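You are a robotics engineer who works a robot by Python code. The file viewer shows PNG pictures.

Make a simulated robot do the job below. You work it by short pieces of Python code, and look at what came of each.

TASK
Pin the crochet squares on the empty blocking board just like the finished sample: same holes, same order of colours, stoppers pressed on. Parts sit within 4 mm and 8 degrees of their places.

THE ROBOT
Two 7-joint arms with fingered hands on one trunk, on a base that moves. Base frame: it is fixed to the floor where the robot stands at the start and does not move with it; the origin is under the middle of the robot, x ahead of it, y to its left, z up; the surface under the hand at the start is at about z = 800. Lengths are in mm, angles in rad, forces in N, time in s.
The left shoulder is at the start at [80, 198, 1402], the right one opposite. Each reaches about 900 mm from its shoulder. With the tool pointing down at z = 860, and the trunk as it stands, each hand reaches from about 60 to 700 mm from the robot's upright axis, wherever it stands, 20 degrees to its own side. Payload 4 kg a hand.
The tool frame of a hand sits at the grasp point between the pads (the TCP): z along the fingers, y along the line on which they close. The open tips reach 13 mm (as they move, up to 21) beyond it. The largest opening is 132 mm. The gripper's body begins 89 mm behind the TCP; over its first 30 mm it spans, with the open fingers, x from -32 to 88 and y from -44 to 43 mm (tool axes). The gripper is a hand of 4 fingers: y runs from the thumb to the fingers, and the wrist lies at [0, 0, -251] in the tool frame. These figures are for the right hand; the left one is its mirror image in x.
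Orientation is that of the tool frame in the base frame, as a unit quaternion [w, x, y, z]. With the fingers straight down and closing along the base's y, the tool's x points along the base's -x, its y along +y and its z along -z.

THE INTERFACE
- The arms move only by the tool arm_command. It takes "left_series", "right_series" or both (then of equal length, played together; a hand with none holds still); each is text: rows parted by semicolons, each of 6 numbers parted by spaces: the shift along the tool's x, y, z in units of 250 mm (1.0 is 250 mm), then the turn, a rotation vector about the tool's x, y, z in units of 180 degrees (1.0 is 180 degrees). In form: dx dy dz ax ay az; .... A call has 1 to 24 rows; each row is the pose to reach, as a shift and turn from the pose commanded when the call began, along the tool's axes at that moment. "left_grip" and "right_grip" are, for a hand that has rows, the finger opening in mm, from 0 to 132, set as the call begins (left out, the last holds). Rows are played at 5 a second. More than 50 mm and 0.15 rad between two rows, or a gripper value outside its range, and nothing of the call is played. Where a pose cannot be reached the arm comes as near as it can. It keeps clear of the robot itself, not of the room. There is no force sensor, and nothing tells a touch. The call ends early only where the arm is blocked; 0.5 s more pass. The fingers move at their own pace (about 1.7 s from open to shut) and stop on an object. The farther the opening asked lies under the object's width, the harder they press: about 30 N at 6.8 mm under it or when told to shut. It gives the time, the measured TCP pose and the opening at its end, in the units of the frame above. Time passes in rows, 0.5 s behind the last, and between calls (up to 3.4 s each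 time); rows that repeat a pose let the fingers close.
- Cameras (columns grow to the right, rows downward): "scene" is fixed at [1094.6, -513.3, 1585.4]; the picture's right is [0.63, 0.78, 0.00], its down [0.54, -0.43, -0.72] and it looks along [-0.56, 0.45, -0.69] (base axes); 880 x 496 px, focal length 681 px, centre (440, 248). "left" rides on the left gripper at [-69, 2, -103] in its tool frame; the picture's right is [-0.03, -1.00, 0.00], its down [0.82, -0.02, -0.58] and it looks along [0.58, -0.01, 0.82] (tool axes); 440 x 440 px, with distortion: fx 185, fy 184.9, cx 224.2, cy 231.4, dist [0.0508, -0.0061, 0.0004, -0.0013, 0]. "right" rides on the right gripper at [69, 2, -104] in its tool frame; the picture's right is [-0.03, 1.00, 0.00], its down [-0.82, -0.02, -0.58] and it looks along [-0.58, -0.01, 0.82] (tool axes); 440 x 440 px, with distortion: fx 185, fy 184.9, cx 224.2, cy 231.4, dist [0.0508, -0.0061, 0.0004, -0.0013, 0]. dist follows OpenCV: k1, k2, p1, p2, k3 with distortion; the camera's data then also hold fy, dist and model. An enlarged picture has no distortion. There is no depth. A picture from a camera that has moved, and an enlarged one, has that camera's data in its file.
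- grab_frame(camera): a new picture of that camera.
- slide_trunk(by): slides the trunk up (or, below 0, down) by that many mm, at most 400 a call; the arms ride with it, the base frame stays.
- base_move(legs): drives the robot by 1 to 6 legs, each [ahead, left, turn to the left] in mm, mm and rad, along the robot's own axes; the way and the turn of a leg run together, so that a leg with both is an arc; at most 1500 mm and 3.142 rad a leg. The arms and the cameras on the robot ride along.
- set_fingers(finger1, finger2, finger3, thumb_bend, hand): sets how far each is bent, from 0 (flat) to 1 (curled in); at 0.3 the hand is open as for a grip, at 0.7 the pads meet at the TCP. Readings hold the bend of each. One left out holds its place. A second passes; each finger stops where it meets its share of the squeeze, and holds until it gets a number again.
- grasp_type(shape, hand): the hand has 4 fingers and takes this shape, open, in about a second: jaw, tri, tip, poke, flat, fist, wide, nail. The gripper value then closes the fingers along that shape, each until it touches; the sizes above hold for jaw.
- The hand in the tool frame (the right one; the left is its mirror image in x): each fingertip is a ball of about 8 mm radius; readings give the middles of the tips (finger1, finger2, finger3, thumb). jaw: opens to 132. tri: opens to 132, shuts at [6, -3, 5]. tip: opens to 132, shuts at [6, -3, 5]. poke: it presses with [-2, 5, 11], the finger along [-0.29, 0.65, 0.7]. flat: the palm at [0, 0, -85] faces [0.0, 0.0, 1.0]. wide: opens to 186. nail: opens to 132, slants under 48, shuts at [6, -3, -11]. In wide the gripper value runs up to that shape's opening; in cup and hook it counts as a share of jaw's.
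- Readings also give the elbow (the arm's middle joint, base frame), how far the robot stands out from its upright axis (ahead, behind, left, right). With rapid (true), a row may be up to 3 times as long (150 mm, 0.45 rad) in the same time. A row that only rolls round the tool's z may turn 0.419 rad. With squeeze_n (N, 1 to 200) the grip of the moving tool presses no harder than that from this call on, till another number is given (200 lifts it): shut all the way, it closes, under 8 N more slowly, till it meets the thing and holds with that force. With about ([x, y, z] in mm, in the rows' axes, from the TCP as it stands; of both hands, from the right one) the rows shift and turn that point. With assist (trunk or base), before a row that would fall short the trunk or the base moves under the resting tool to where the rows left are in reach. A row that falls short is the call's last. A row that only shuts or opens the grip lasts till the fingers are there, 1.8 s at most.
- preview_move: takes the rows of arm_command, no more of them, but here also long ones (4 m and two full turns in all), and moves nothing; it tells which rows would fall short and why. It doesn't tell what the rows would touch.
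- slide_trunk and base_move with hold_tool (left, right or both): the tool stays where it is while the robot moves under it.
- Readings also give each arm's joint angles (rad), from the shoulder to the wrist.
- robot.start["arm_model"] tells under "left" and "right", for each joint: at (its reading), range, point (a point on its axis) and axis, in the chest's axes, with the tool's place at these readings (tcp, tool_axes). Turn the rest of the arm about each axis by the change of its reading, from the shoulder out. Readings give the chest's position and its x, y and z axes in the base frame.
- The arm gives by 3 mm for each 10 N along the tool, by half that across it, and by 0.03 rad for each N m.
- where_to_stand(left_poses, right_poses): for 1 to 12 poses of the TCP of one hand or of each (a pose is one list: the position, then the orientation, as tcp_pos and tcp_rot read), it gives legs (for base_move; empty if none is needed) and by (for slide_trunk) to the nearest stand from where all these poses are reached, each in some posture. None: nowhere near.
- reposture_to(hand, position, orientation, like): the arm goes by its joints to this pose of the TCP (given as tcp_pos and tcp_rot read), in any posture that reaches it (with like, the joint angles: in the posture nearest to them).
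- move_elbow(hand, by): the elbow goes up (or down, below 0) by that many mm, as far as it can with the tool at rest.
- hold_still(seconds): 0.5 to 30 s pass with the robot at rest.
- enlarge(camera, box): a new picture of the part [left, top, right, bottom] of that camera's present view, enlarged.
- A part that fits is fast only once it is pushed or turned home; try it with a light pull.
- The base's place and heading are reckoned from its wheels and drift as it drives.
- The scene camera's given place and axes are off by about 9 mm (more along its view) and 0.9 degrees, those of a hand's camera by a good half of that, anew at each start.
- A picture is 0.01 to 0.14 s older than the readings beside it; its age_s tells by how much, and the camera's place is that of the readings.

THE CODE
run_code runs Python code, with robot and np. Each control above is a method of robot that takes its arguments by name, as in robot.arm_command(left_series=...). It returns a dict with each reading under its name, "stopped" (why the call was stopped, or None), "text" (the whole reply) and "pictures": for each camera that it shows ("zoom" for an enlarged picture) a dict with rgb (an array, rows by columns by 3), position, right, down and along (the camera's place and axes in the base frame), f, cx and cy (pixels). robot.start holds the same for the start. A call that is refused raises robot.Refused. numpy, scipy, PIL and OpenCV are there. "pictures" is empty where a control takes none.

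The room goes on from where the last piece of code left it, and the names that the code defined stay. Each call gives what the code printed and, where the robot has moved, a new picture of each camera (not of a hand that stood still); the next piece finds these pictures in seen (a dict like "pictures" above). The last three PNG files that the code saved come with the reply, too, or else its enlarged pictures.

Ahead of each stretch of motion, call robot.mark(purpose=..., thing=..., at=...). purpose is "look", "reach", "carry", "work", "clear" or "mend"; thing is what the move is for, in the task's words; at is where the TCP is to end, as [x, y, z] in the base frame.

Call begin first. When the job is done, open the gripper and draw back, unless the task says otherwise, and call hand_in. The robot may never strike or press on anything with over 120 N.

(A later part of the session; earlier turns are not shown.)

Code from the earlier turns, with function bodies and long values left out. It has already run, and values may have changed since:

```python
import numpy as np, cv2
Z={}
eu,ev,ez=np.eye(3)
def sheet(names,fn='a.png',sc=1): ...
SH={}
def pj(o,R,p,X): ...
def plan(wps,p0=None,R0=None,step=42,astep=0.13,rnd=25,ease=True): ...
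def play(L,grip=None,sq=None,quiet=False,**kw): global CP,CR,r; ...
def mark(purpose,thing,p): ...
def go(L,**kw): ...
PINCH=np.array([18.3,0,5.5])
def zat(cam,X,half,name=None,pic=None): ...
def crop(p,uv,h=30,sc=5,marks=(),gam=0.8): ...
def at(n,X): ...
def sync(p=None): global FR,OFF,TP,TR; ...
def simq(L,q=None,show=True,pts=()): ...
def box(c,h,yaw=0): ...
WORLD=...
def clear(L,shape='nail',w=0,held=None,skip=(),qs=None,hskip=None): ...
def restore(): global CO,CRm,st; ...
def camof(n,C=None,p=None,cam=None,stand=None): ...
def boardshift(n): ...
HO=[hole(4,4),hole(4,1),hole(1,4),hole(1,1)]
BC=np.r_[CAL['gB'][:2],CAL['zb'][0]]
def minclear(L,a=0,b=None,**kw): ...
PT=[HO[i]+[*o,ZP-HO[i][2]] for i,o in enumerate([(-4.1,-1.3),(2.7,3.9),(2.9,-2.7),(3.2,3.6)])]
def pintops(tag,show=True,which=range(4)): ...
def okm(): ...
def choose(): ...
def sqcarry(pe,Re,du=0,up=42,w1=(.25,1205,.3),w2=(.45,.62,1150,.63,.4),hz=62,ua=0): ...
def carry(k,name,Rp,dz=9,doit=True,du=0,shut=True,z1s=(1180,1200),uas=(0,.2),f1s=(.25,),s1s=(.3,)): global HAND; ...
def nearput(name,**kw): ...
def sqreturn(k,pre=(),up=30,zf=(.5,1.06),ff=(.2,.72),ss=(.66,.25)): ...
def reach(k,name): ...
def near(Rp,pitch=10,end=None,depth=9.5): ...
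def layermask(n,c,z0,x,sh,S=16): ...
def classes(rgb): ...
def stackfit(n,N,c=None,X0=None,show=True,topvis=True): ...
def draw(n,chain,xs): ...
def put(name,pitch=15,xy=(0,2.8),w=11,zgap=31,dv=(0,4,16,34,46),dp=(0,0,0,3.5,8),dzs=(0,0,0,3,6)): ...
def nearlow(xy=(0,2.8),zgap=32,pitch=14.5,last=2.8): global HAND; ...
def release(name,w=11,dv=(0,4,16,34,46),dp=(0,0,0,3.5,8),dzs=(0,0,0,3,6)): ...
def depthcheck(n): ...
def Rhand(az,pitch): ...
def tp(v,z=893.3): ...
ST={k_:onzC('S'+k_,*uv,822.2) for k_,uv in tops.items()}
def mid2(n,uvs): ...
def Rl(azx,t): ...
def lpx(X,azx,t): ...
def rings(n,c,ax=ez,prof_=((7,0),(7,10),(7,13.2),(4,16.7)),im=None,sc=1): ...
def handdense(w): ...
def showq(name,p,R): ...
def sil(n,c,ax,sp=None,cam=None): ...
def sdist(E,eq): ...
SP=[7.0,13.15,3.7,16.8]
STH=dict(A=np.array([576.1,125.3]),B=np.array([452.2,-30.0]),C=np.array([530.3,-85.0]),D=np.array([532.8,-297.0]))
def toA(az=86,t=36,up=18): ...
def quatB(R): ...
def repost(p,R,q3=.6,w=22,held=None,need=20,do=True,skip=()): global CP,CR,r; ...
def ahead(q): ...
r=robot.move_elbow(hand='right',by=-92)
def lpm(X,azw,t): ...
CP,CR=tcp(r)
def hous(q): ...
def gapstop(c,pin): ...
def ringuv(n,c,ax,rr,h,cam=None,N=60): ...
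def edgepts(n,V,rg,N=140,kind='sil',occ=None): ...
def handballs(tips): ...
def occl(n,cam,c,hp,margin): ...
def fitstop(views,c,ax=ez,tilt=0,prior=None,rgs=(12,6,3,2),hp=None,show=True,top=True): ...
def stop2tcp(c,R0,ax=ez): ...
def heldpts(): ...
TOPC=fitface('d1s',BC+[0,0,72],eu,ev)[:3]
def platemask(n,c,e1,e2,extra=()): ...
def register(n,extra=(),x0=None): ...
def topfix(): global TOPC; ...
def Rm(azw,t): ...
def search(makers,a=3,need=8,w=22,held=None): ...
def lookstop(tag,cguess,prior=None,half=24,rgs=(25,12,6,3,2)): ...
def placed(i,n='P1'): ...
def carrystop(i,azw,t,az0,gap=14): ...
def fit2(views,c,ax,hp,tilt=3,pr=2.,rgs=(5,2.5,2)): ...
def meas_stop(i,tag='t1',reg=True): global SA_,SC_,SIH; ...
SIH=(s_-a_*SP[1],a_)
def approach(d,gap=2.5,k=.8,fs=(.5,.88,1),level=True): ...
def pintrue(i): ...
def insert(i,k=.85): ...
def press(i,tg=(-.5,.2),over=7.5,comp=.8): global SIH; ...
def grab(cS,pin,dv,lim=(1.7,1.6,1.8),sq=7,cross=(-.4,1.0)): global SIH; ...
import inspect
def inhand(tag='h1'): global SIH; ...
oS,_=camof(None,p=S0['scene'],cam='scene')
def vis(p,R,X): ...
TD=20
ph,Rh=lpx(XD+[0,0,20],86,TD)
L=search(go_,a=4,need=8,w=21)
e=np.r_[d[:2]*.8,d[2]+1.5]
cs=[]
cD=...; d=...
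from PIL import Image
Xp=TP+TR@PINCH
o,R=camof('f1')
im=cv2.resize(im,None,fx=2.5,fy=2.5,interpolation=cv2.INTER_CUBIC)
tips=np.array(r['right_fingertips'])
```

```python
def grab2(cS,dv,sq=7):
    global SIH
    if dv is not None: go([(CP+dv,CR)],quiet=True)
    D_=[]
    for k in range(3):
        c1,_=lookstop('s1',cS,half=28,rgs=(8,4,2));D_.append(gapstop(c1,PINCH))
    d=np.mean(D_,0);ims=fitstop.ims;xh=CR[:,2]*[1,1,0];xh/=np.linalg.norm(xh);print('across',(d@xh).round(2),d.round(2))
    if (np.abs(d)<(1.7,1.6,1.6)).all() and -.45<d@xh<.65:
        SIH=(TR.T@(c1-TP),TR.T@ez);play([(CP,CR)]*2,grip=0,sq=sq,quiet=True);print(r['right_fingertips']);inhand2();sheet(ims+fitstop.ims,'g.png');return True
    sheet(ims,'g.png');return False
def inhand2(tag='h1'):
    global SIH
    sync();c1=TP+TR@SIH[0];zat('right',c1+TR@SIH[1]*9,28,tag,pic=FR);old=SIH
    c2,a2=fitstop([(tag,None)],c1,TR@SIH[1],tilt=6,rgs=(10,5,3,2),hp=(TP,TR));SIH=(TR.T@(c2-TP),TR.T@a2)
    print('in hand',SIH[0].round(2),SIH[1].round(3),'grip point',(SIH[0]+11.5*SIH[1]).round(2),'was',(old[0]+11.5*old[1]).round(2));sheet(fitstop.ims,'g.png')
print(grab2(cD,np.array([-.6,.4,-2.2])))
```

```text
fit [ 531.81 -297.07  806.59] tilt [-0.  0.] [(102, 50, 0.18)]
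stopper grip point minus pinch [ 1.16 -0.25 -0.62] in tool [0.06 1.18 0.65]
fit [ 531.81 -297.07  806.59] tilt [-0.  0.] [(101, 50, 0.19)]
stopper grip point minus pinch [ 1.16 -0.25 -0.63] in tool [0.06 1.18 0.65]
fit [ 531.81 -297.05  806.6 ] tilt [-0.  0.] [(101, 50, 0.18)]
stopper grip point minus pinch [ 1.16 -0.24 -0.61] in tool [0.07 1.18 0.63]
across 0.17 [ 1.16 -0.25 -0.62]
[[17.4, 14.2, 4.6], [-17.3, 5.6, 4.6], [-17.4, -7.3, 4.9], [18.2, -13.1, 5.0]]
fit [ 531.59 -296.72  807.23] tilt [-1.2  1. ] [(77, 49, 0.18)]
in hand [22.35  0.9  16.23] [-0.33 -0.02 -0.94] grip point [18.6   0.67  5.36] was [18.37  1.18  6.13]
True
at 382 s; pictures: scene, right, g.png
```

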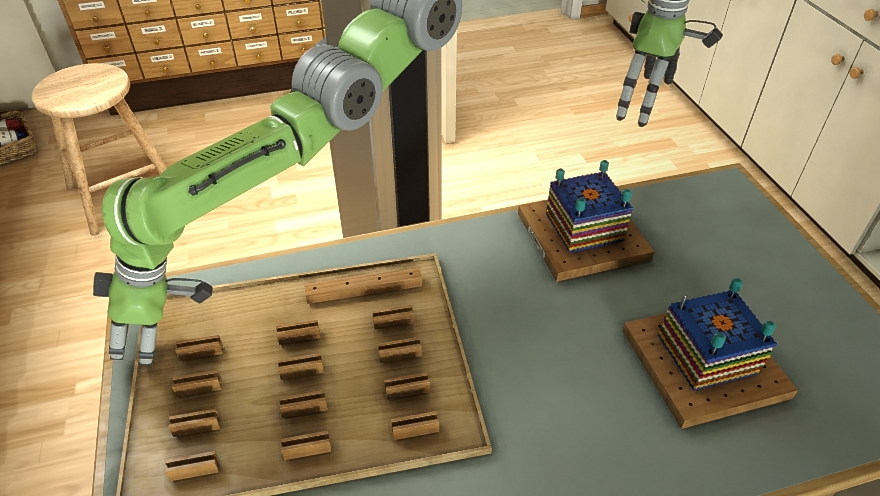

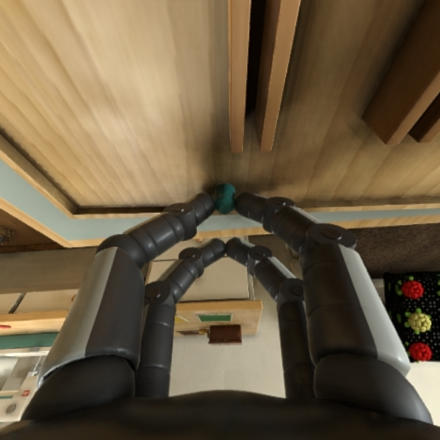

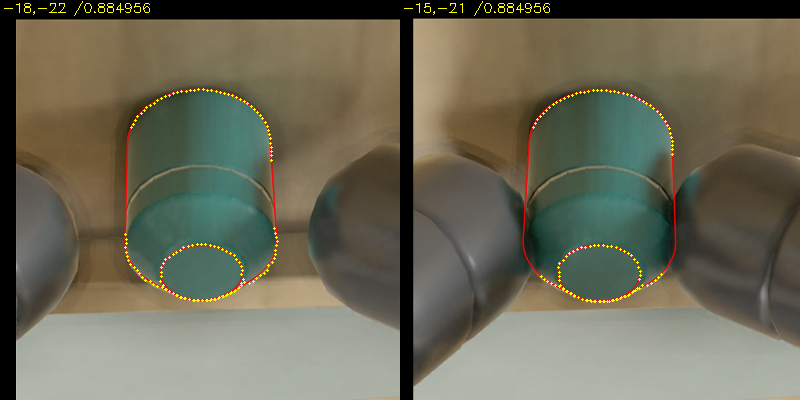

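```python
WORLD.pop('stD',None)
pe,Re=stop2tcp(PT[3]+[0,0,14],Rl(136,TD))
pre=[(CP+[0,.5,7],CR)]
L=search([((z2,t2,u2),pre+plan([(CP+[2,8,44],Rl(87,TD),22),(np.array([u2,60,z2]),Rl(112,t2),140),(pe+[-14,-52,24],Rl(133,TD),30),(pe,Re)],p0=pre[0][0],step=48)) for z2 in (905,925) for t2 in (14,20) for u2 in (630,670)],a=2,need=8,w=9,held=heldpts())
print(len(L));print(np.array([p for p,_ in L]).round(0))
mark('carry','stopper',L[-1][0])
go(L[:2]);inhand2()
```

```text
Traceback (most recent call last):
  File "code246", line 4, in <module>
    L=search([((z2,t2,u2),pre+plan([(CP+[2,8,44],Rl(87,TD),22),(np.array([u2,60,z2]),Rl(112,t2),140),(pe+[-14,-52,24],Rl(133,TD),30),(pe,Re)],p0=pre[0][0],step=48)) for z2 in (905,925) for t2 in (14,20) for u2 in (630,670)],a=2,need=8,w=9,held=heldpts())
  File "code213", line 12, in search
    raise RuntimeError('no path')
RuntimeError: no path
at 382 s; pictures: none, as the robot has not moved
```

```python
z2,t2,u2=915,20,660
L=pre+plan([(CP+[2,8,44],Rl(87,TD),22),(np.array([u2,60,z2]),Rl(112,t2),140),(pe+[-14,-52,24],Rl(133,TD),30),(pe,Re)],p0=pre[0][0],step=48)
Q=simq(L,show=False);cl=clear(L,shape='jaw',w=9,held=heldpts())
for (p,R),q,c in zip(L,Q,cl): print(p.round(),q.round(2),hous(q),c)
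```

```text
[ 533. -310.  838.] [ 1.79 -0.    1.02  0.59  0.26 -1.58 -0.44] (80, -197) (10, 'rimR', 7, 'tray')
[ 534. -304.  863.] [ 1.78 -0.05  1.09  0.62  0.29 -1.66 -0.43] (81, -190) (35, 'rimR', 30, 'rimR')
[ 548. -265.  879.] [ 1.71 -0.2   1.22  0.71  0.32 -1.74 -0.39] (84, -164) (32, 'slotg1', 26, 'slotg1')
[ 563. -220.  884.] [ 1.63 -0.35  1.31  0.79  0.33 -1.78 -0.34] (83, -140) (37, 'slotg1', 31, 'slotg1')
[ 579. -176.  889.] [ 1.53 -0.47  1.37  0.87  0.34 -1.82 -0.29] (76, -121) (52, 'slotg1', 52, 'slotg1')
[ 594. -131.  894.] [ 1.42 -0.58  1.43  0.93  0.34 -1.85 -0.22] (65, -107) (47, 'slotb2', 43, 'slotb2')
[610. -86. 899.] [ 1.3  -0.66  1.47  0.98  0.34 -1.89 -0.14] (52, -98) (51, 'slotb2', 46, 'slotb2')
[625. -41. 904.] [ 1.17 -0.72  1.51  1.    0.34 -1.92 -0.06] (36, -96) (63, 'slotb2', 59, 'slotb2')
[639.   4. 910.] [ 1.04 -0.75  1.54  1.01  0.35 -1.96  0.03] (21, -99) (63, 'slotr3', 56, 'slotr3')
[652.  49. 917.] [ 0.91 -0.76  1.57  1.    0.36 -2.01  0.12] (8, -106) (69, 'slotr3', 64, 'slotr3')
[664.  94. 924.] [ 0.78 -0.75  1.6   0.97  0.37 -2.05  0.21] (-1, -118) (80, 'slotr3', 78, 'slotr3')
[674. 140. 932.] [ 0.65 -0.71  1.62  0.92  0.39 -2.1   0.3 ] (-6, -132) (100, 'rimL', 95, 'rimL')
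[684. 186. 941.] [ 0.53 -0.64  1.63  0.85  0.41 -2.15  0.39] (-5, -147) (120, 'table', 114, 'table')
[693. 231. 951.] [ 0.43 -0.54  1.62  0.78  0.43 -2.2   0.46] (1, -162) (130, 'table', 124, 'table')
[702. 277. 960.] [ 0.33 -0.42  1.6   0.68  0.44 -2.23  0.51] (15, -175) (106, 'bp3', 127, 'mystack')
[710. 323. 970.] [ 0.25 -0.28  1.56  0.59  0.45 -2.25  0.55] (35, -186) (76, 'bp3', 87, 'bp3')
[720. 369. 972.] [ 0.17 -0.11  1.47  0.49  0.45 -2.24  0.56] (62, -194) (46, 'bp3', 48, 'bp3')
[728. 401. 960.] [ 0.13  0.04  1.34  0.42  0.43 -2.19  0.56] (86, -198) (23, 'bp3', 19, 'bp3')
[732. 414. 954.] [ 0.12  0.1   1.29  0.39  0.42 -2.17  0.55] (96, -199) (18, 'bp3', 12, 'bp3')
at 382 s; pictures: none, as the robot has not moved
```

```python
L=search([((z2,t2,u2),pre+plan([(CP+[2,8,44],Rl(87,TD),22),(np.array([u2,60,z2]),Rl(108,t2),150),(pe+[4,-54,24],Rl(133,TD),30),(pe,Re)],p0=pre[0][0],step=48)) for z2 in (885,905) for t2 in (10,15,20) for u2 in (710,740,770)],a=2,need=8,w=9,held=heldpts())
Q=simq(L,show=False)
for (p,R),q in zip(L,Q): print(p.round(),q.round(2),hous(q))
mark('carry','stopper',L[-1][0])
go(L[:2]);inhand2()
```

```text
(885, 10, 710) 20 (18, 'bp3', 12, 'bp3') 2.2 every row is in reach
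[ 533. -310.  838.] [ 1.79 -0.    1.02  0.59  0.26 -1.58 -0.44] (80, -197)
[ 534. -305.  862.] [ 1.78 -0.05  1.09  0.62  0.29 -1.66 -0.43] (81, -190)
[ 551. -268.  876.] [ 1.71 -0.15  1.19  0.67  0.33 -1.74 -0.38] (83, -172)
[ 571. -227.  877.] [ 1.63 -0.25  1.26  0.72  0.36 -1.8  -0.32] (82, -156)
[ 591. -186.  878.] [ 1.54 -0.33  1.32  0.75  0.38 -1.84 -0.25] (78, -143)
[ 611. -145.  879.] [ 1.44 -0.39  1.36  0.76  0.4  -1.88 -0.18] (72, -135)
[ 631. -104.  880.] [ 1.34 -0.42  1.4   0.77  0.42 -1.92 -0.11] (64, -130)
[650. -63. 882.] [ 1.24 -0.44  1.42  0.76  0.45 -1.95 -0.03] (56, -130)
[669. -21. 884.] [ 1.14 -0.45  1.45  0.74  0.47 -1.99  0.04] (49, -132)
[684.  21. 889.] [ 1.04 -0.44  1.47  0.72  0.51 -2.02  0.11] (43, -136)
[698.  65. 896.] [ 0.94 -0.43  1.49  0.7   0.53 -2.05  0.18] (38, -141)
[708. 108. 904.] [ 0.82 -0.43  1.51  0.69  0.51 -2.07  0.25] (31, -146)
[716. 152. 915.] [ 0.7  -0.42  1.53  0.68  0.5  -2.09  0.31] (27, -153)
[722. 195. 927.] [ 0.59 -0.39  1.54  0.65  0.49 -2.12  0.37] (26, -162)
[725. 239. 941.] [ 0.48 -0.34  1.54  0.62  0.48 -2.15  0.42] (30, -172)
[729. 282. 954.] [ 0.37 -0.26  1.53  0.57  0.46 -2.18  0.47] (39, -182)
[733. 326. 968.] [ 0.28 -0.16  1.5   0.51  0.45 -2.2   0.51] (54, -190)
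[735. 369. 972.] [ 0.19 -0.04  1.43  0.44  0.43 -2.2   0.53] (73, -196)
[733. 401. 960.] [ 0.14  0.06  1.34  0.39  0.42 -2.17  0.54] (89, -199)
[732. 414. 954.] [ 0.12  0.1   1.3   0.37  0.41 -2.16  0.55] (96, -199)
t 383.1 stop None cmd [ 534.35 -304.83  862.11] err [-1.04  1.04  0.09] ang [ 0.51 -0.68  1.16] w 6.8 q [ 1.78 -0.06  1.1   0.63  0.3  -1.66 -0.43]
fit [ 535.18 -287.14  840.74] tilt [-1.5  2.6] [(75, 48, 0.24)]
in hand [22.56  0.95 14.62] [-0.3  -0.03 -0.95] grip point [19.11  0.66  3.65] was [18.6   0.67  5.36]
at 383 s; pictures: scene, right, g.png
```

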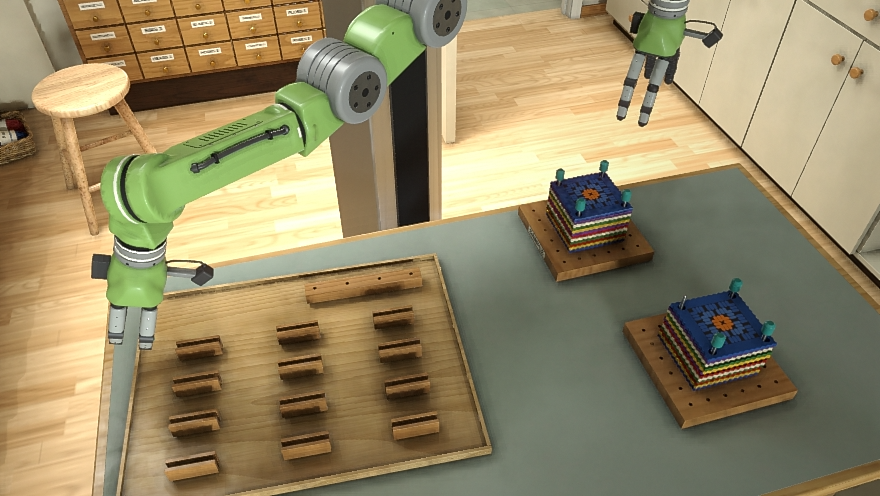

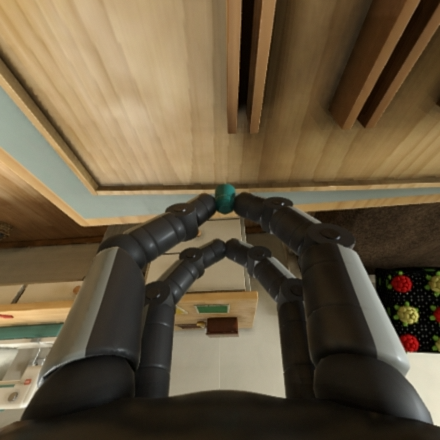

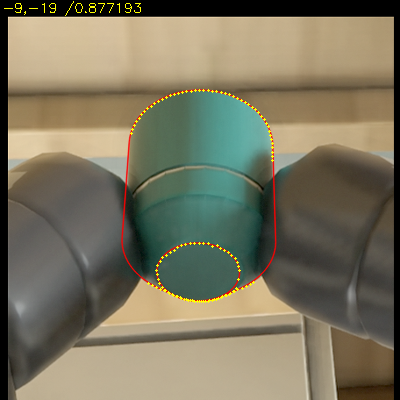

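```python
def tipview(fn='b.png'):
    sync();Xp=TP+TR@PINCH;zat('right',Xp,36,'f1',pic=FR);o,R=camof('f1');im=Z['f1']['rgb'].copy();im=(255*(im/255.)**.6).astype(np.uint8);im=cv2.resize(im,None,fx=2,fy=2,interpolation=cv2.INTER_CUBIC)
    tips=np.array(r['right_fingertips']);print(tips)
    for k in (0,3):
        C_=TP+TR@tips[k];dd=(C_-o)/np.linalg.norm(C_-o);e1=np.cross(dd,ez);e1/=np.linalg.norm(e1);e2=np.cross(dd,e1);a=np.linspace(0,6.283,80)[:,None]
        for q in pj(o,R,Z['f1'],C_+8*(np.cos(a)*e1+np.sin(a)*e2)): cv2.circle(im,tuple(np.round((q+.5)*2-.5).astype(int).tolist()),1,(255,0,0),-1)
    Image.fromarray(im).save(fn)
tipview()
for k in range(2): inhand2()
```

```text
[[ 18.6  13.2   4.2]
 [-18.    5.8   3.8]
 [-17.9  -5.4   3.8]
 [ 17.9 -11.8   4.8]]
fit [ 535.19 -287.11  840.78] tilt [-1.6  2.6] [(75, 50, 0.24)]
in hand [22.57  0.96 14.58] [-0.3  -0.03 -0.95] grip point [19.12  0.64  3.61] was [19.11  0.66  3.65]
fit [ 535.19 -287.16  840.72] tilt [-1.7  2.6] [(74, 50, 0.22)]
in hand [22.54  0.96 14.65] [-0.3  -0.03 -0.95] grip point [19.09  0.63  3.69] was [19.12  0.64  3.61]
at 383 s; pictures: b.png, g.png
```

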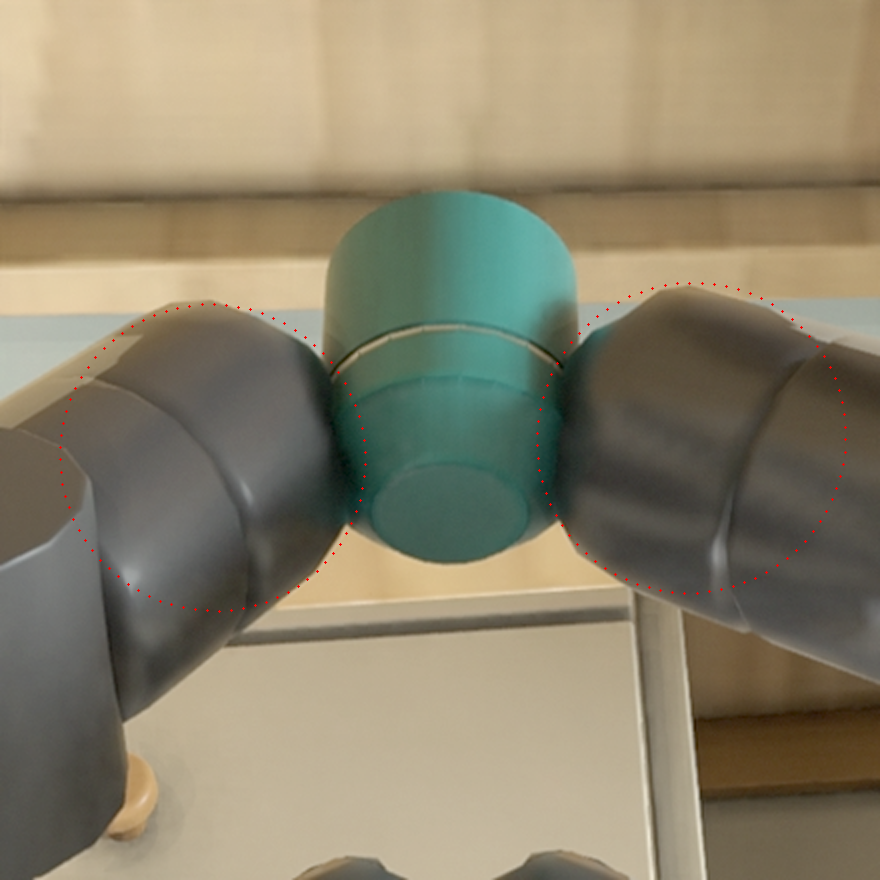

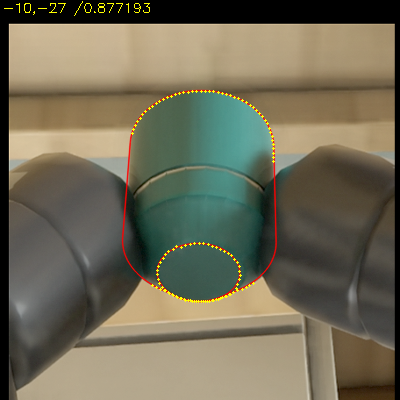

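```python
go(L[2:]);restore();inhand2()
sync();c0=TP+TR@SIH[0];zat('scene',c0+[0,0,-5],41,'t1s');Image.fromarray(Z['t1s']['rgb']).save('b.png');print(c0-PT[3])
```

```text
t 387.4 stop None cmd [731.86 413.67 954.2 ] err [-1.01 -1.61 -2.4 ] ang [ 2.09 -0.86  4.55] w 7.2 q [ 0.12  0.06  1.35  0.36  0.41 -2.14  0.54]
fit [718.6  423.86 930.95] tilt [-1.1  0.4] [(83, 49, 0.24)]
in hand [22.2   1.06 15.28] [-0.31 -0.03 -0.95] grip point [18.65  0.75  4.34] was [19.09  0.63  3.69]
[-2.18 -1.13 13.4 ]
at 387 s; pictures: scene, right, g.png, b.png
```

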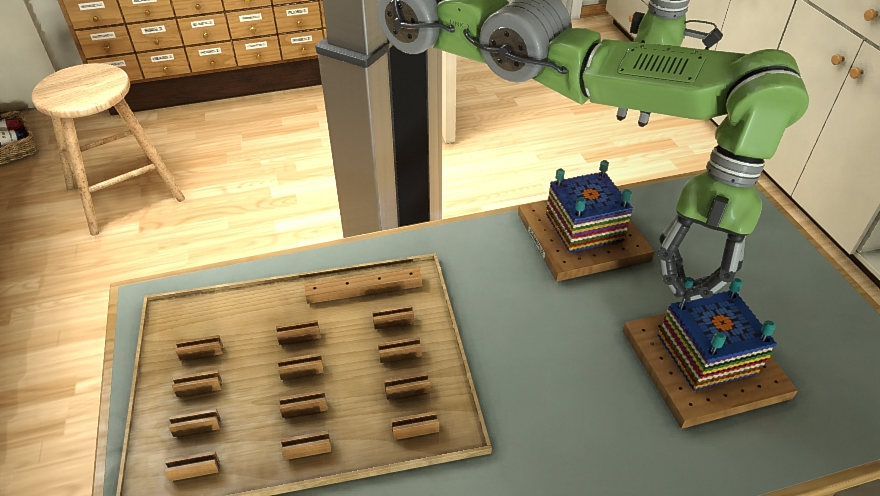

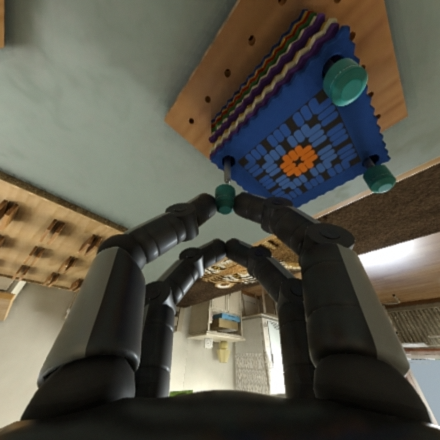

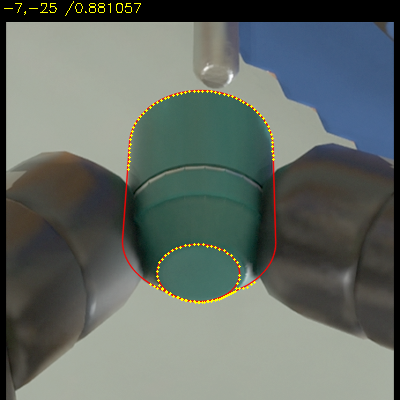

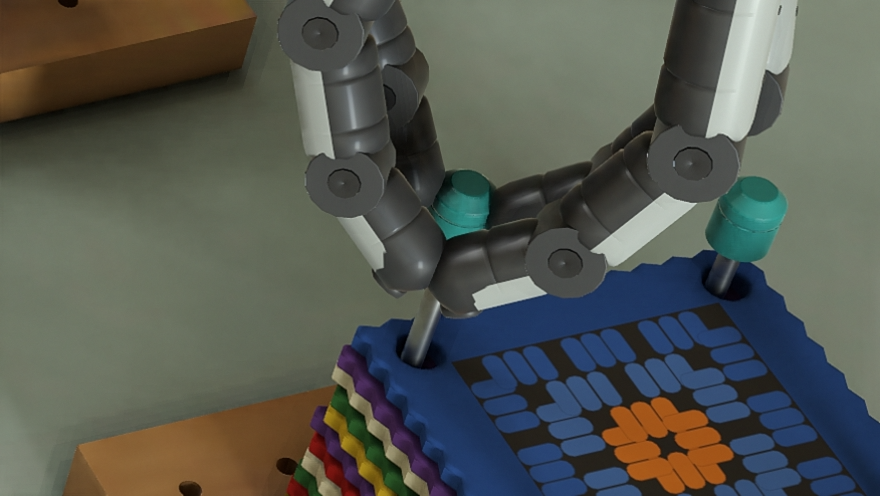

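```python
print(SP)
sync();zat('right',PT[3]+[0,0,6],30,'t1r',pic=FR);im=Z['t1r']['rgb'];Image.fromarray(cv2.resize((255*(im/255.)**.6).astype(np.uint8),None,fx=2,fy=2,interpolation=cv2.INTER_CUBIC)).save('b.png')
o,R=camof('t1r');print(pj(o,R,Z['t1r'],pintrue(3))*2,o)
```

```text
[7.0, 13.15, 3.7, 16.8]
[[433.37 374.06]] [ 658.67  484.95 1026.29]
at 387 s; pictures: b.png
```

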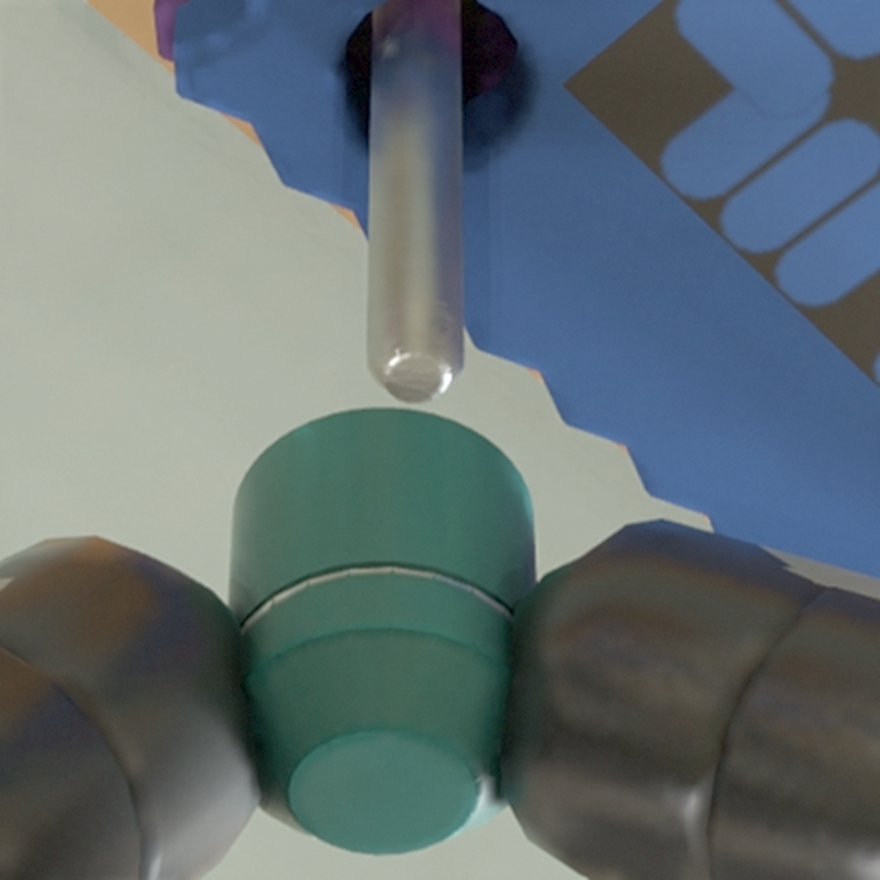

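```python
PINUV=np.array([416.5,379.])/2;Z['keep']=Z['t1r'];SH['keep']=SH['t1r']
def meas3(tag='t1',tilt=4):
    global SC_,SA_,SIH
    sync();c0=TP+TR@SIH[0];zat('scene',c0+[0,0,3],41,tag+'s');zat('right',c0+[0,0,5],30,tag+'r',pic=FR);zat('right',TOPC[0],58,tag+'p',pic=FR)
    f_,Q_=register(tag+'p',[(c0+[0,0,8],11)]+[(x+[0,0,-1],11) for x in PT[:3]]+[(PT[3]+[0,0,-8],9)])
    o,R=camof(tag+'r');camr=(f_(o)+HC,Q_@R);hp=(f_(TP)+HC,Q_@TR);meas3.cam=camr;meas3.f=(f_,Q_)
    c1,a1=fitstop([(tag+'r',camr)],f_(c0)+HC,Q_@TR@SIH[1],tilt=tilt,rgs=(8,4,2),hp=hp)
    SC_,SA_=fitstop([(tag+'r',camr),(tag+'s',None)],c1,a1,tilt=tilt,rgs=(12,6,4,3),hp=hp);sheet(fitstop.ims+[cv2.resize(crop(Z[tag+'s'],at(tag+'s',SC_),100,2,gam=.7),(400,400))],'a.png')
    SIH=(hp[1].T@(SC_-hp[0]),hp[1].T@SA_);d=SC_-pintrue(3);print('stopper minus pin',d.round(2),'OFF',OFF.round(1),'in hand',SIH[0].round(2),'grip point',(SIH[0]+11.5*SIH[1]).round(2));return d
HC=np.zeros(3);d=meas3()
f_,Q_=meas3.f;o,R=camof('keep');o=f_(o);R=Q_@R;K=Z['keep'];print(pj(o,R,K,pintrue(3))*2)
dv=R@np.array([(PINUV[0]-K['cx'])/K['f'],(PINUV[1]-K['cy'])/K['f'],1]);dv/=np.linalg.norm(dv);e=pintrue(3)-o;e=e-dv*(e@dv);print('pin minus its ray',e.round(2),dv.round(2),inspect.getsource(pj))
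```

```text
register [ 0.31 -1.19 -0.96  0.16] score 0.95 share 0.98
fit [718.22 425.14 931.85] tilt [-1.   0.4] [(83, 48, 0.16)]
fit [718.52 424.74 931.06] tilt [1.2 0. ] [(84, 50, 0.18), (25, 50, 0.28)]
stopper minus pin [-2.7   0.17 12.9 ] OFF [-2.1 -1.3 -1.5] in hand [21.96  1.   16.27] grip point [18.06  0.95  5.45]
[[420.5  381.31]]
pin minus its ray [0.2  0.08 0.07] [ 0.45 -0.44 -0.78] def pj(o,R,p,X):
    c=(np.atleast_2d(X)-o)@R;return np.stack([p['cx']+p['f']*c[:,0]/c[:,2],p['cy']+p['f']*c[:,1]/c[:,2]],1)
at 387 s; pictures: a.png
```

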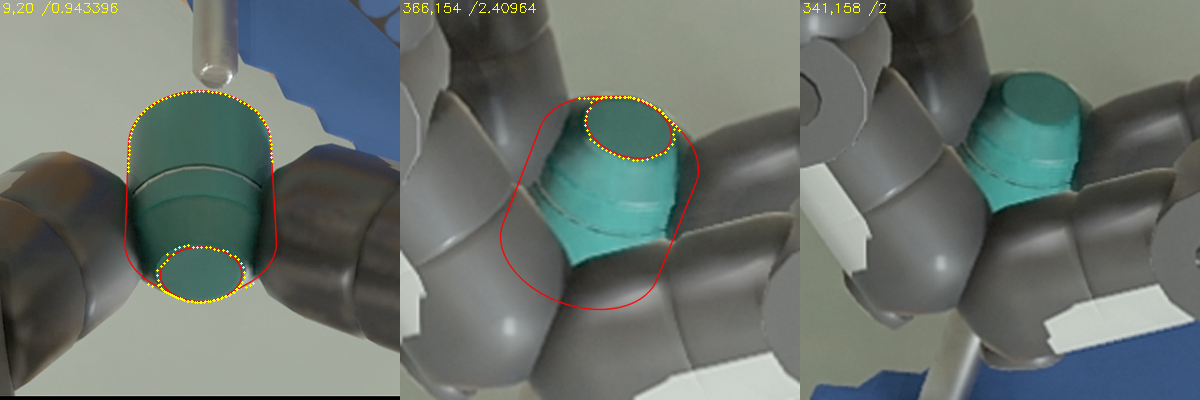

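```python
HC=e.copy()
def meas3(tag='t1',tilt=4):
    global SC_,SA_,SIH
    sync();c0=TP+TR@SIH[0];zat('scene',c0+[0,0,3],41,tag+'s');zat('right',c0+[0,0,5],30,tag+'r',pic=FR);zat('right',TOPC[0],58,tag+'p',pic=FR)
    f_,Q_=register(tag+'p',[(c0+[0,0,8],11)]+[(x+[0,0,-1],11) for x in PT[:3]]+[(PT[3]+[0,0,-8],9)])
    o,R=camof(tag+'r');camr=(f_(o)+HC,Q_@R);hp=(f_(TP)+HC,Q_@TR)
    c1,a1=fitstop([(tag+'r',camr)],f_(c0)+HC,Q_@TR@SIH[1],tilt=tilt,rgs=(8,4,2),hp=hp,show=False)
    t1=c1+a1*SP[3];rs=(t1-oS)/np.linalg.norm(t1-oS)
    c2,_=fitstop([(tag+'s',None)],c1,a1,tilt=0,rgs=(10,6,4,3),hp=hp,prior=lambda c:[(c-c1)@rs*5],show=False);ims=fitstop.ims;t2=c2+a1*SP[3]
    rh=(t1-camr[0])/np.linalg.norm(t1-camr[0]);s_=np.linalg.lstsq(np.c_[rh,-rs],t2-t1,rcond=None)[0];print('depth change',s_[0].round(2),'rays miss by',(t2+rs*s_[1]-t1-rh*s_[0]).round(2))
    c3=c1+rh*s_[0];SC_,SA_=fitstop([(tag+'r',camr)],c3,a1,tilt=tilt,rgs=(3,2),hp=hp,prior=lambda c:[(c-c3)@rh*15]);sheet(fitstop.ims+ims+[cv2.resize(crop(Z[tag+'s'],at(tag+'s',SC_),100,2,gam=.7),(400,400))],'a.png')
    SIH=(hp[1].T@(SC_-hp[0]),hp[1].T@SA_);d=SC_-pintrue(3);print('stopper minus pin',d.round(2),'OFF',OFF.round(1),'in hand',SIH[0].round(2),'grip point',(SIH[0]+11.5*SIH[1]).round(2));return d
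d=meas3()
```

```text
register [ 0.29 -1.19 -0.94  0.17] score 0.95 share 0.98
depth change 0.93 rays miss by [ 0.15  0.15 -0.  ]
fit [718.9  424.73 930.93] tilt [-0.1 -0.7] [(84, 49, 0.18)]
stopper minus pin [-2.31  0.16 12.78] OFF [-2.1 -1.3 -1.5] in hand [21.84  1.05 16.5 ] grip point [18.02  0.71  5.65]
at 387 s; pictures: a.png
```

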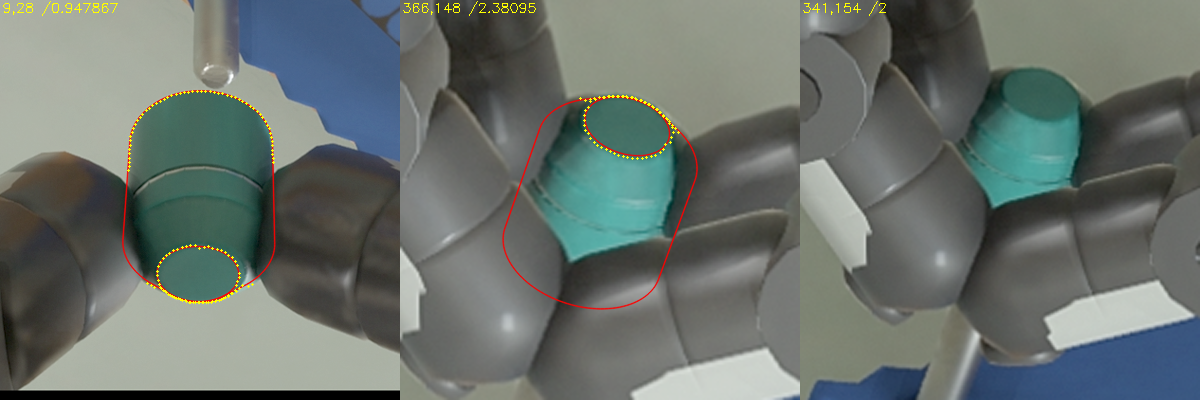

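```python
mark('carry','stopper',CP-np.r_[d[:2],d[2]-2.5]);approach(d,gap=2.5,k=.7);d=meas3()
```

```text
register [ 0.62 -1.1  -0.67  0.16] score 0.94 share 0.95
depth change 1.25 rays miss by [ 0.17  0.17 -0.01]
fit [720.25 425.61 922.2 ] tilt [ 0.3 -0.6] [(82, 48, 0.26)]
stopper minus pin [-0.97  1.04  4.05] OFF [-2.3 -0.2  0.5] in hand [21.8   1.05 16.77] grip point [17.85  0.7   5.97]
at 388 s; pictures: scene, right, a.png
```

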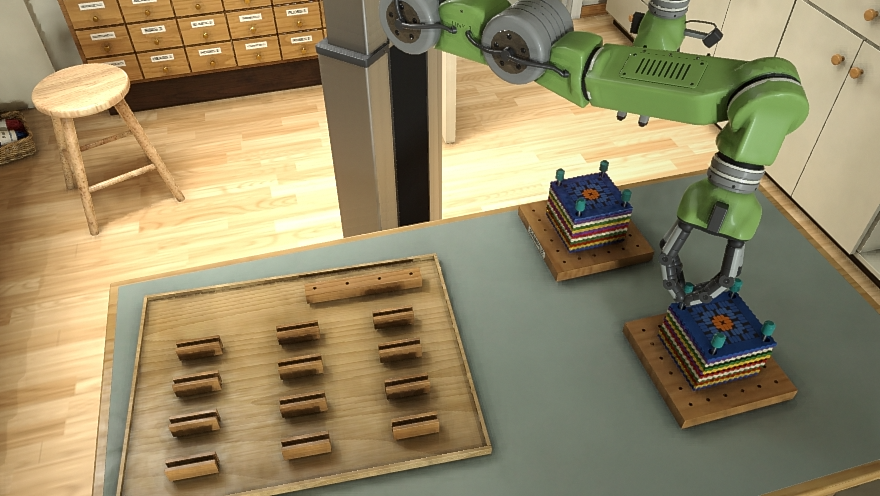

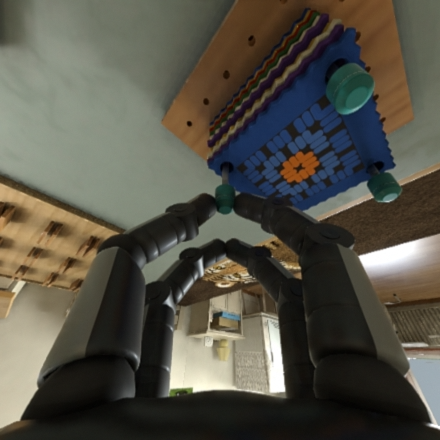

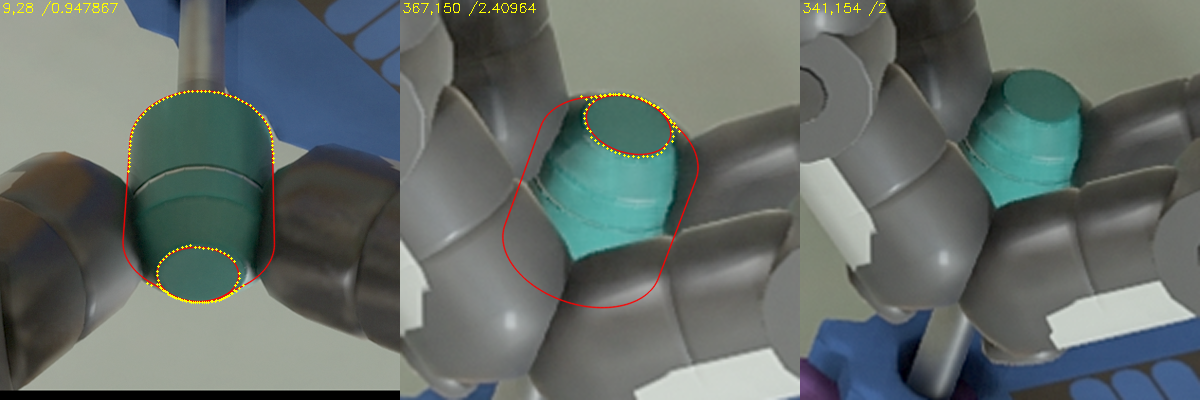

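```python
c=-d[:2]*.85
L=[(CP+np.r_[c,z],CR) for z in (-(d[2]-1.8),-d[2]-.7,-d[2]-4.2)];mark('work','stopper',L[-1][0]-[0,0,5]);go(L,quiet=True);d=meas3()
```

```text
register [-0.02 -1.08 -1.56  0.21] score 0.93 share 0.88
depth change 1.34 rays miss by [ 0.14  0.14 -0.  ]
fit [721.32 424.08 912.63] tilt [1.1 0.9] [(82, 48, 0.25)]
stopper minus pin [ 0.1  -0.49 -5.53] OFF [-2.5 -0.7 -1.5] in hand [21.81  0.89 16.93] grip point [17.93  0.86  6.1 ]
at 389 s; pictures: scene, right, a.png
```

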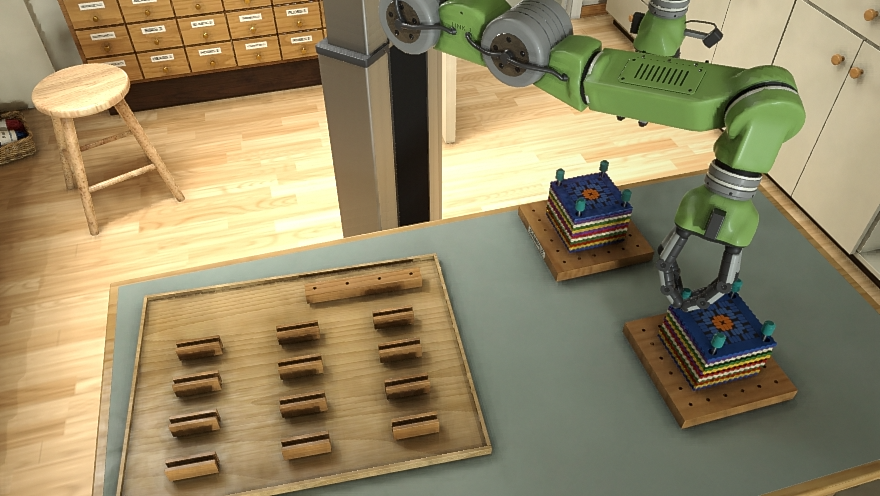

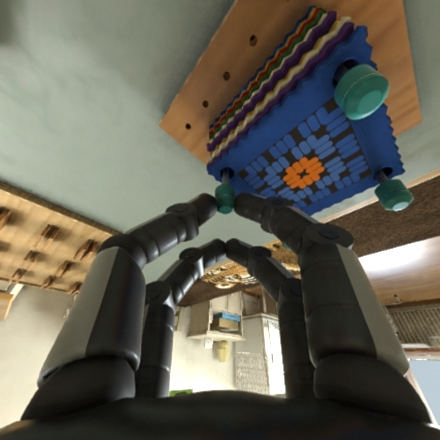

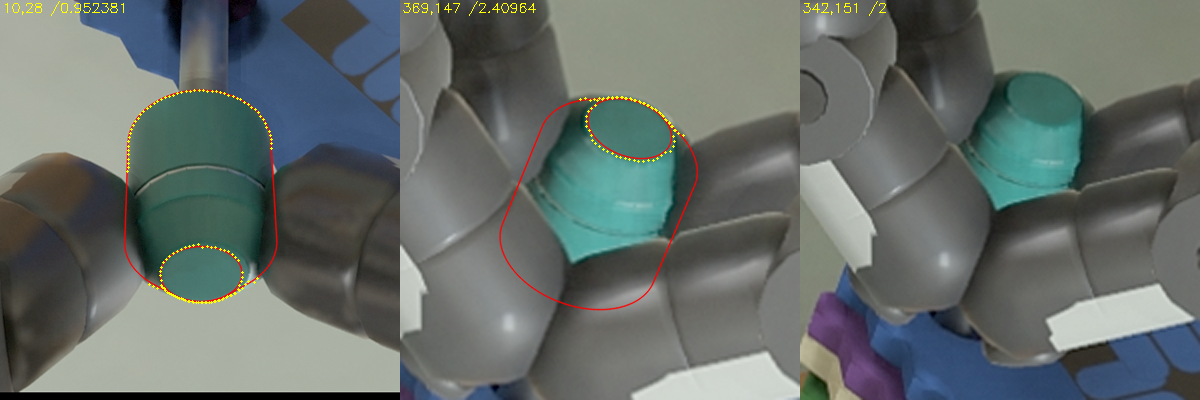

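```python
dl=HO[3][:2]+[0,0]-SC_[:2];dz=908.8-SC_[2];zh=CR[:2,2]/np.linalg.norm(CR[:2,2]);over=7.5;print(dl,dz)
L=[(CP+np.r_[dl*a*.85+zh*.8*b,z],CR) for a,b,z in ((.6,0,dz*.5),(1,0,dz),(1,.4,dz-over*.45),(1,.8,dz-over*.85),(1,1,dz-over))]
mark('work','stopper',L[-1][0]+[0,0,5]);go(L,grip=0,sq=40)
topfix();SIH=(SIH[0]+SIH[1]*2,SIH[1]);d=meas3();print('off nominal',(SC_-HO[3]).round(2))
```

```text
[-0.43  0.91] -3.8261200098670543
t 390.6 stop None cmd [734.51 413.13 924.45] err [-0.19  1.26  3.55] ang [ 3.92 -5.49  2.57] w 6.8 q [ 0.12  0.09  1.27  0.36  0.36 -2.07  0.51]
top square [1.2 0.4] yaw -0.4
register [ 1.   -0.29 -2.28  0.06] score 0.91 share 0.81
depth change 1.42 rays miss by [ 0.1  0.1 -0. ]
fit [723.12 426.21 907.9 ] tilt [0.8 0.7] [(69, 41, 0.19)]
stopper minus pin [  1.9    1.64 -10.26] OFF [-0.3  1.5  2.6] in hand [21.47  1.36 15.19] grip point [17.63  1.35  4.35]
off nominal [ 2.23  1.22 85.34]
at 391 s; pictures: scene, right, a.png
```

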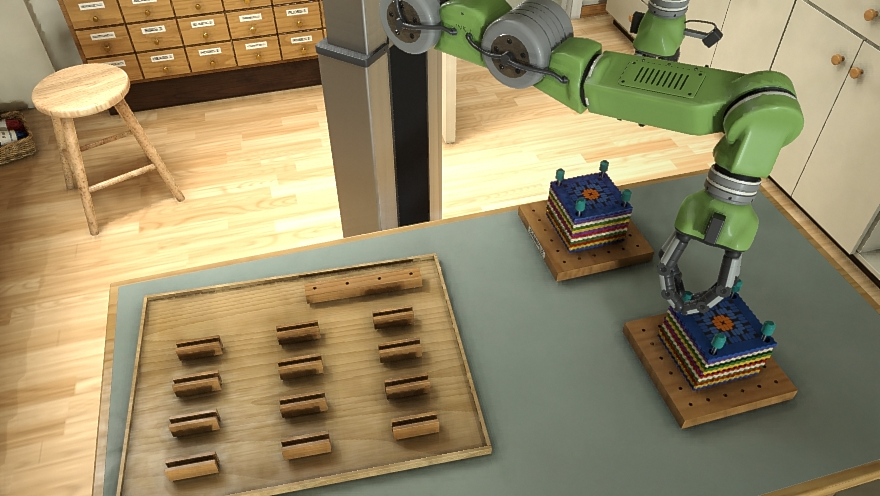

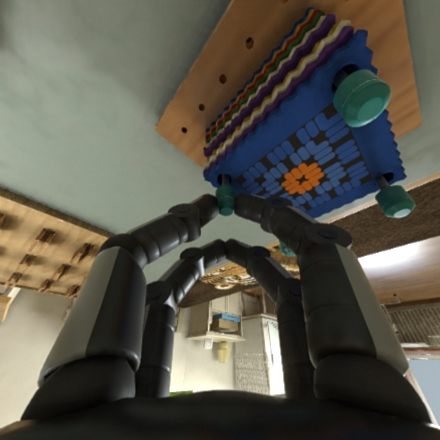

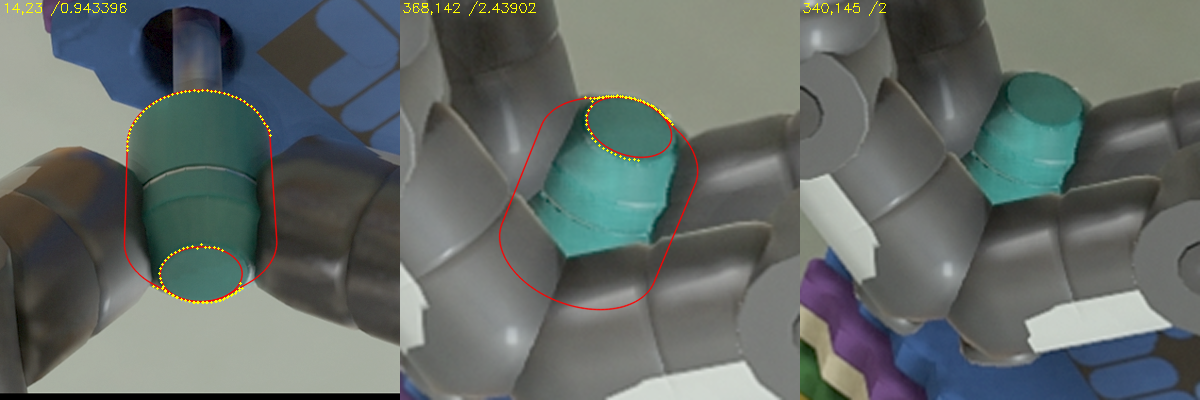

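```python
P0=CP+[-.9,0,3.7];mark('clear','stopper',P0+[0,0,50]);go([(P0,CR)]);topfix();d=meas3();print('off nominal',(SC_-HO[3]).round(2))
```

```text
t 391.1 stop None cmd [733.61 413.13 928.15] err [ 0.83 -0.31  0.95] ang [ 4.37 -3.23  3.44] w 6.8 q [ 0.12  0.08  1.28  0.36  0.36 -2.08  0.52]
top square [1.3 0.4] yaw -0.3
register [ 0.3  -0.52 -1.6   0.09] score 0.91 share 0.83
depth change 1.15 rays miss by [ 0.06  0.06 -0.  ]
fit [722.37 425.83 908.46] tilt [0.4 0.5] [(71, 38, 0.22)]
stopper minus pin [ 1.15  1.27 -9.7 ] OFF [-0.8  0.9  0.8] in hand [21.62  1.49 15.8 ] grip point [17.81  1.32  4.95]
off nominal [ 1.48  0.84 85.9 ]
at 391 s; pictures: scene, a.png
```

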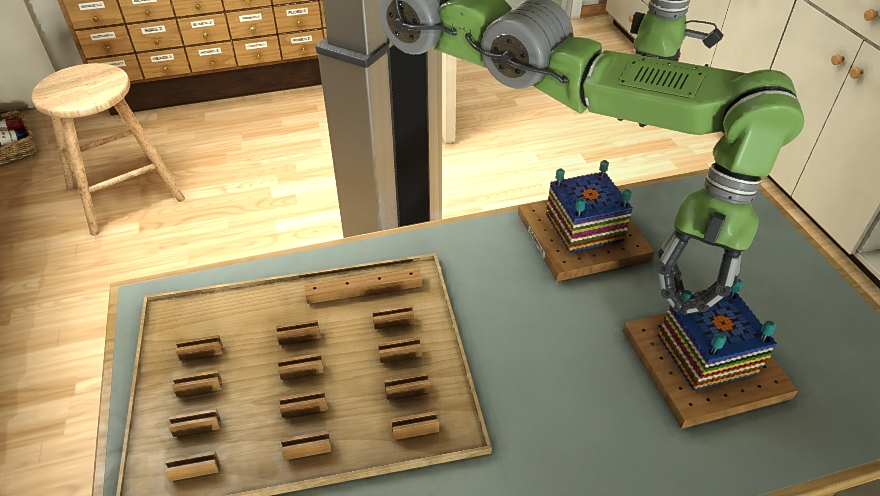

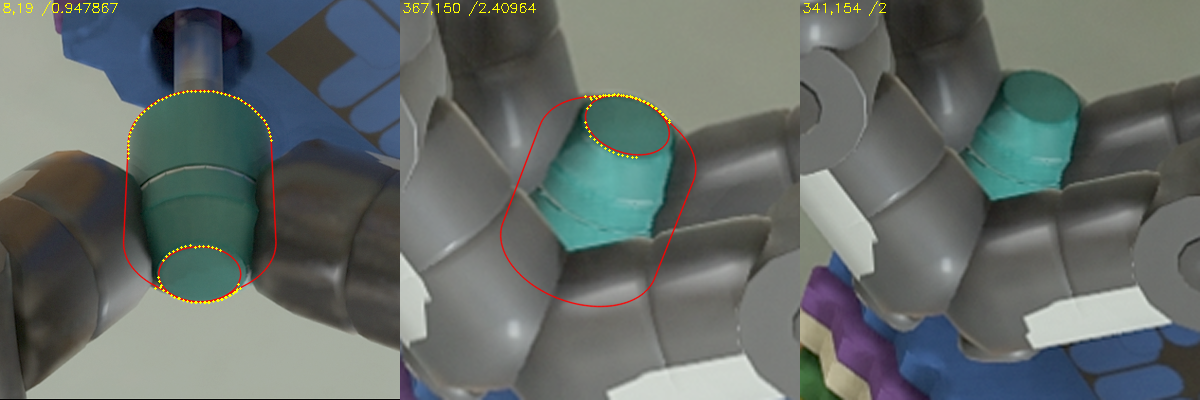

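```python
WORLD['bp3']=box([*HO[3][:2],875],[7,7,50],0)
pre=[(CP.copy(),CR),(CP+[0,0,9],CR)]
L=search([((u,v,z),pre+plan([(CP+[0,0,50],CR,24),(np.array([u,v,z]),Rl(136,TD+4))],p0=pre[-1][0],step=46)) for u,v,z in ((715,440,1050),(725,430,1050),(735,413,1050))],a=4,need=8,w=21)
print(np.array([p for p,_ in L]).round(0),[hous(q) for q in simq(L,show=False)],minclear(L,3,shape='jaw',w=70))
mark('clear','stopper',L[-1][0]);go(L[:3],grip=21,sq=7);go(L[3:],grip=70);restore()
```

```text
(715, 440, 1050) 6 (74, 'bp3') 2.39 every row is in reach
[[ 734.  413.  928.]
 [ 734.  413.  937.]
 [ 734.  413.  962.]
 [ 726.  424. 1006.]
 [ 718.  435. 1037.]
 [ 715.  440. 1050.]] [(95, -199), (95, -199), (97, -200), (100, -199), (103, -198), (106, -198)] (44, 'bp3')
t 393.0 stop None cmd [733.54 413.24 962.38] err [-0.92 -0.97  0.32] ang [ 1.75 -4.72  5.03] w 21.0 q [ 0.12  0.08  1.36  0.34  0.41 -2.17  0.55]
t 394.3 stop None cmd [ 715.  440. 1050.] err [-1.22 -1.6  -0.1 ] ang [ 0.18 -5.11  0.17] w 69.0 q [ 0.01  0.13  1.53  0.25  0.45 -2.38  0.72]
at 394 s; pictures: scene, right
```

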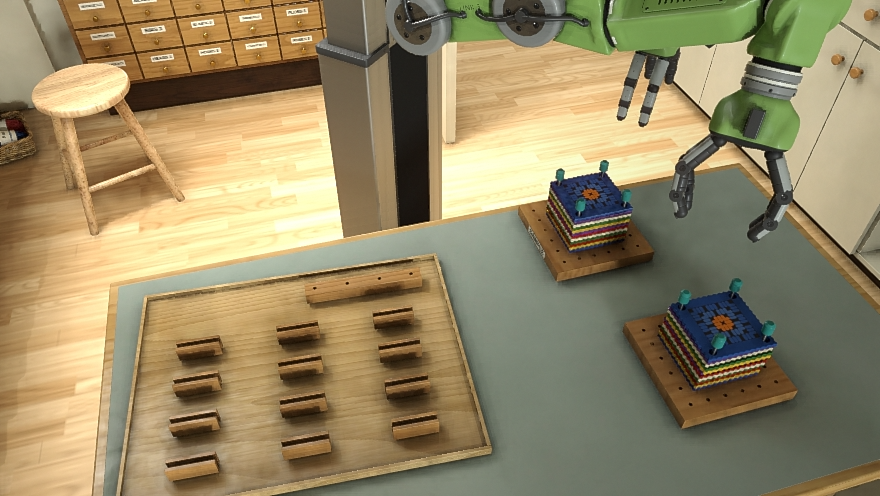

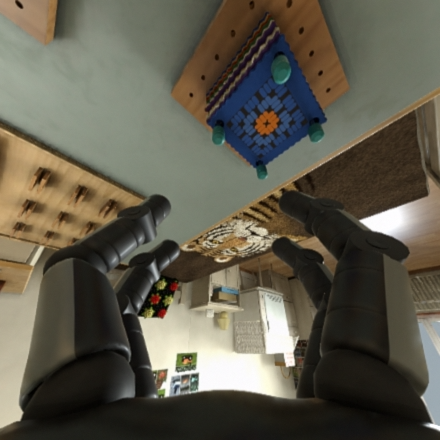

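```python
topfix();zat('scene',BC+[0,0,95],41,'P1')
for i in range(4):
    try: placed(i)
    except Exception as e: print(i,e)
try: print(stackfit('d1s',12))
except Exception as e: print('stackfit',e)
zat('scene',BC+[0,0,45],80,'fa');zat('scene',np.array([469,408,868.]),70,'fb')
try: print(boardshift('fa'))
except Exception as e: print('boardshift',e)
Image.fromarray(Z['fa']['rgb']).save('a.png');Image.fromarray(Z['fb']['rgb']).save('b.png')
zat('right',BC+[0,0,60],95,'fc');im=Z['fc']['rgb'];Image.fromarray(cv2.resize((255*(im/255.)**.7).astype(np.uint8)[::-1,::-1],None,fx=2,fy=2,interpolation=cv2.INTER_CUBIC)).save('g.png')
```

```text
top square [1.2 0.4] yaw -0.3
stopper 0 off [-0.9 -2.7] tilt [-0.4 -0.7]
stopper 1 off [-0.1  2.5] tilt [0.  1.6]
stopper 2 off [ 0.2 -0.4] tilt [ 0.6 -0.5]
stopper 3 off [ 0.3 -0.5] tilt [ 0.1 -0.2]
[[-1.   -2.25  0.5 ]
 [-0.75 -1.75  0.25]
 [-1.   -1.25  0.25]
 [-0.75 -1.    0.25]
 [ 0.5  -1.5   0.  ]
 [ 0.75 -1.    0.  ]
 [-1.25 -0.75  0.5 ]
 [ 2.75 -0.75  0.25]
 [ 2.5  -0.25  0.5 ]
 [-0.25  0.    0.5 ]
 [ 0.   -0.25  1.  ]
 [ 1.25  0.5  -0.25]]
(25, array([ 0.  , -0.02,  0.  ]))
at 394 s; pictures: a.png, b.png, g.png
```

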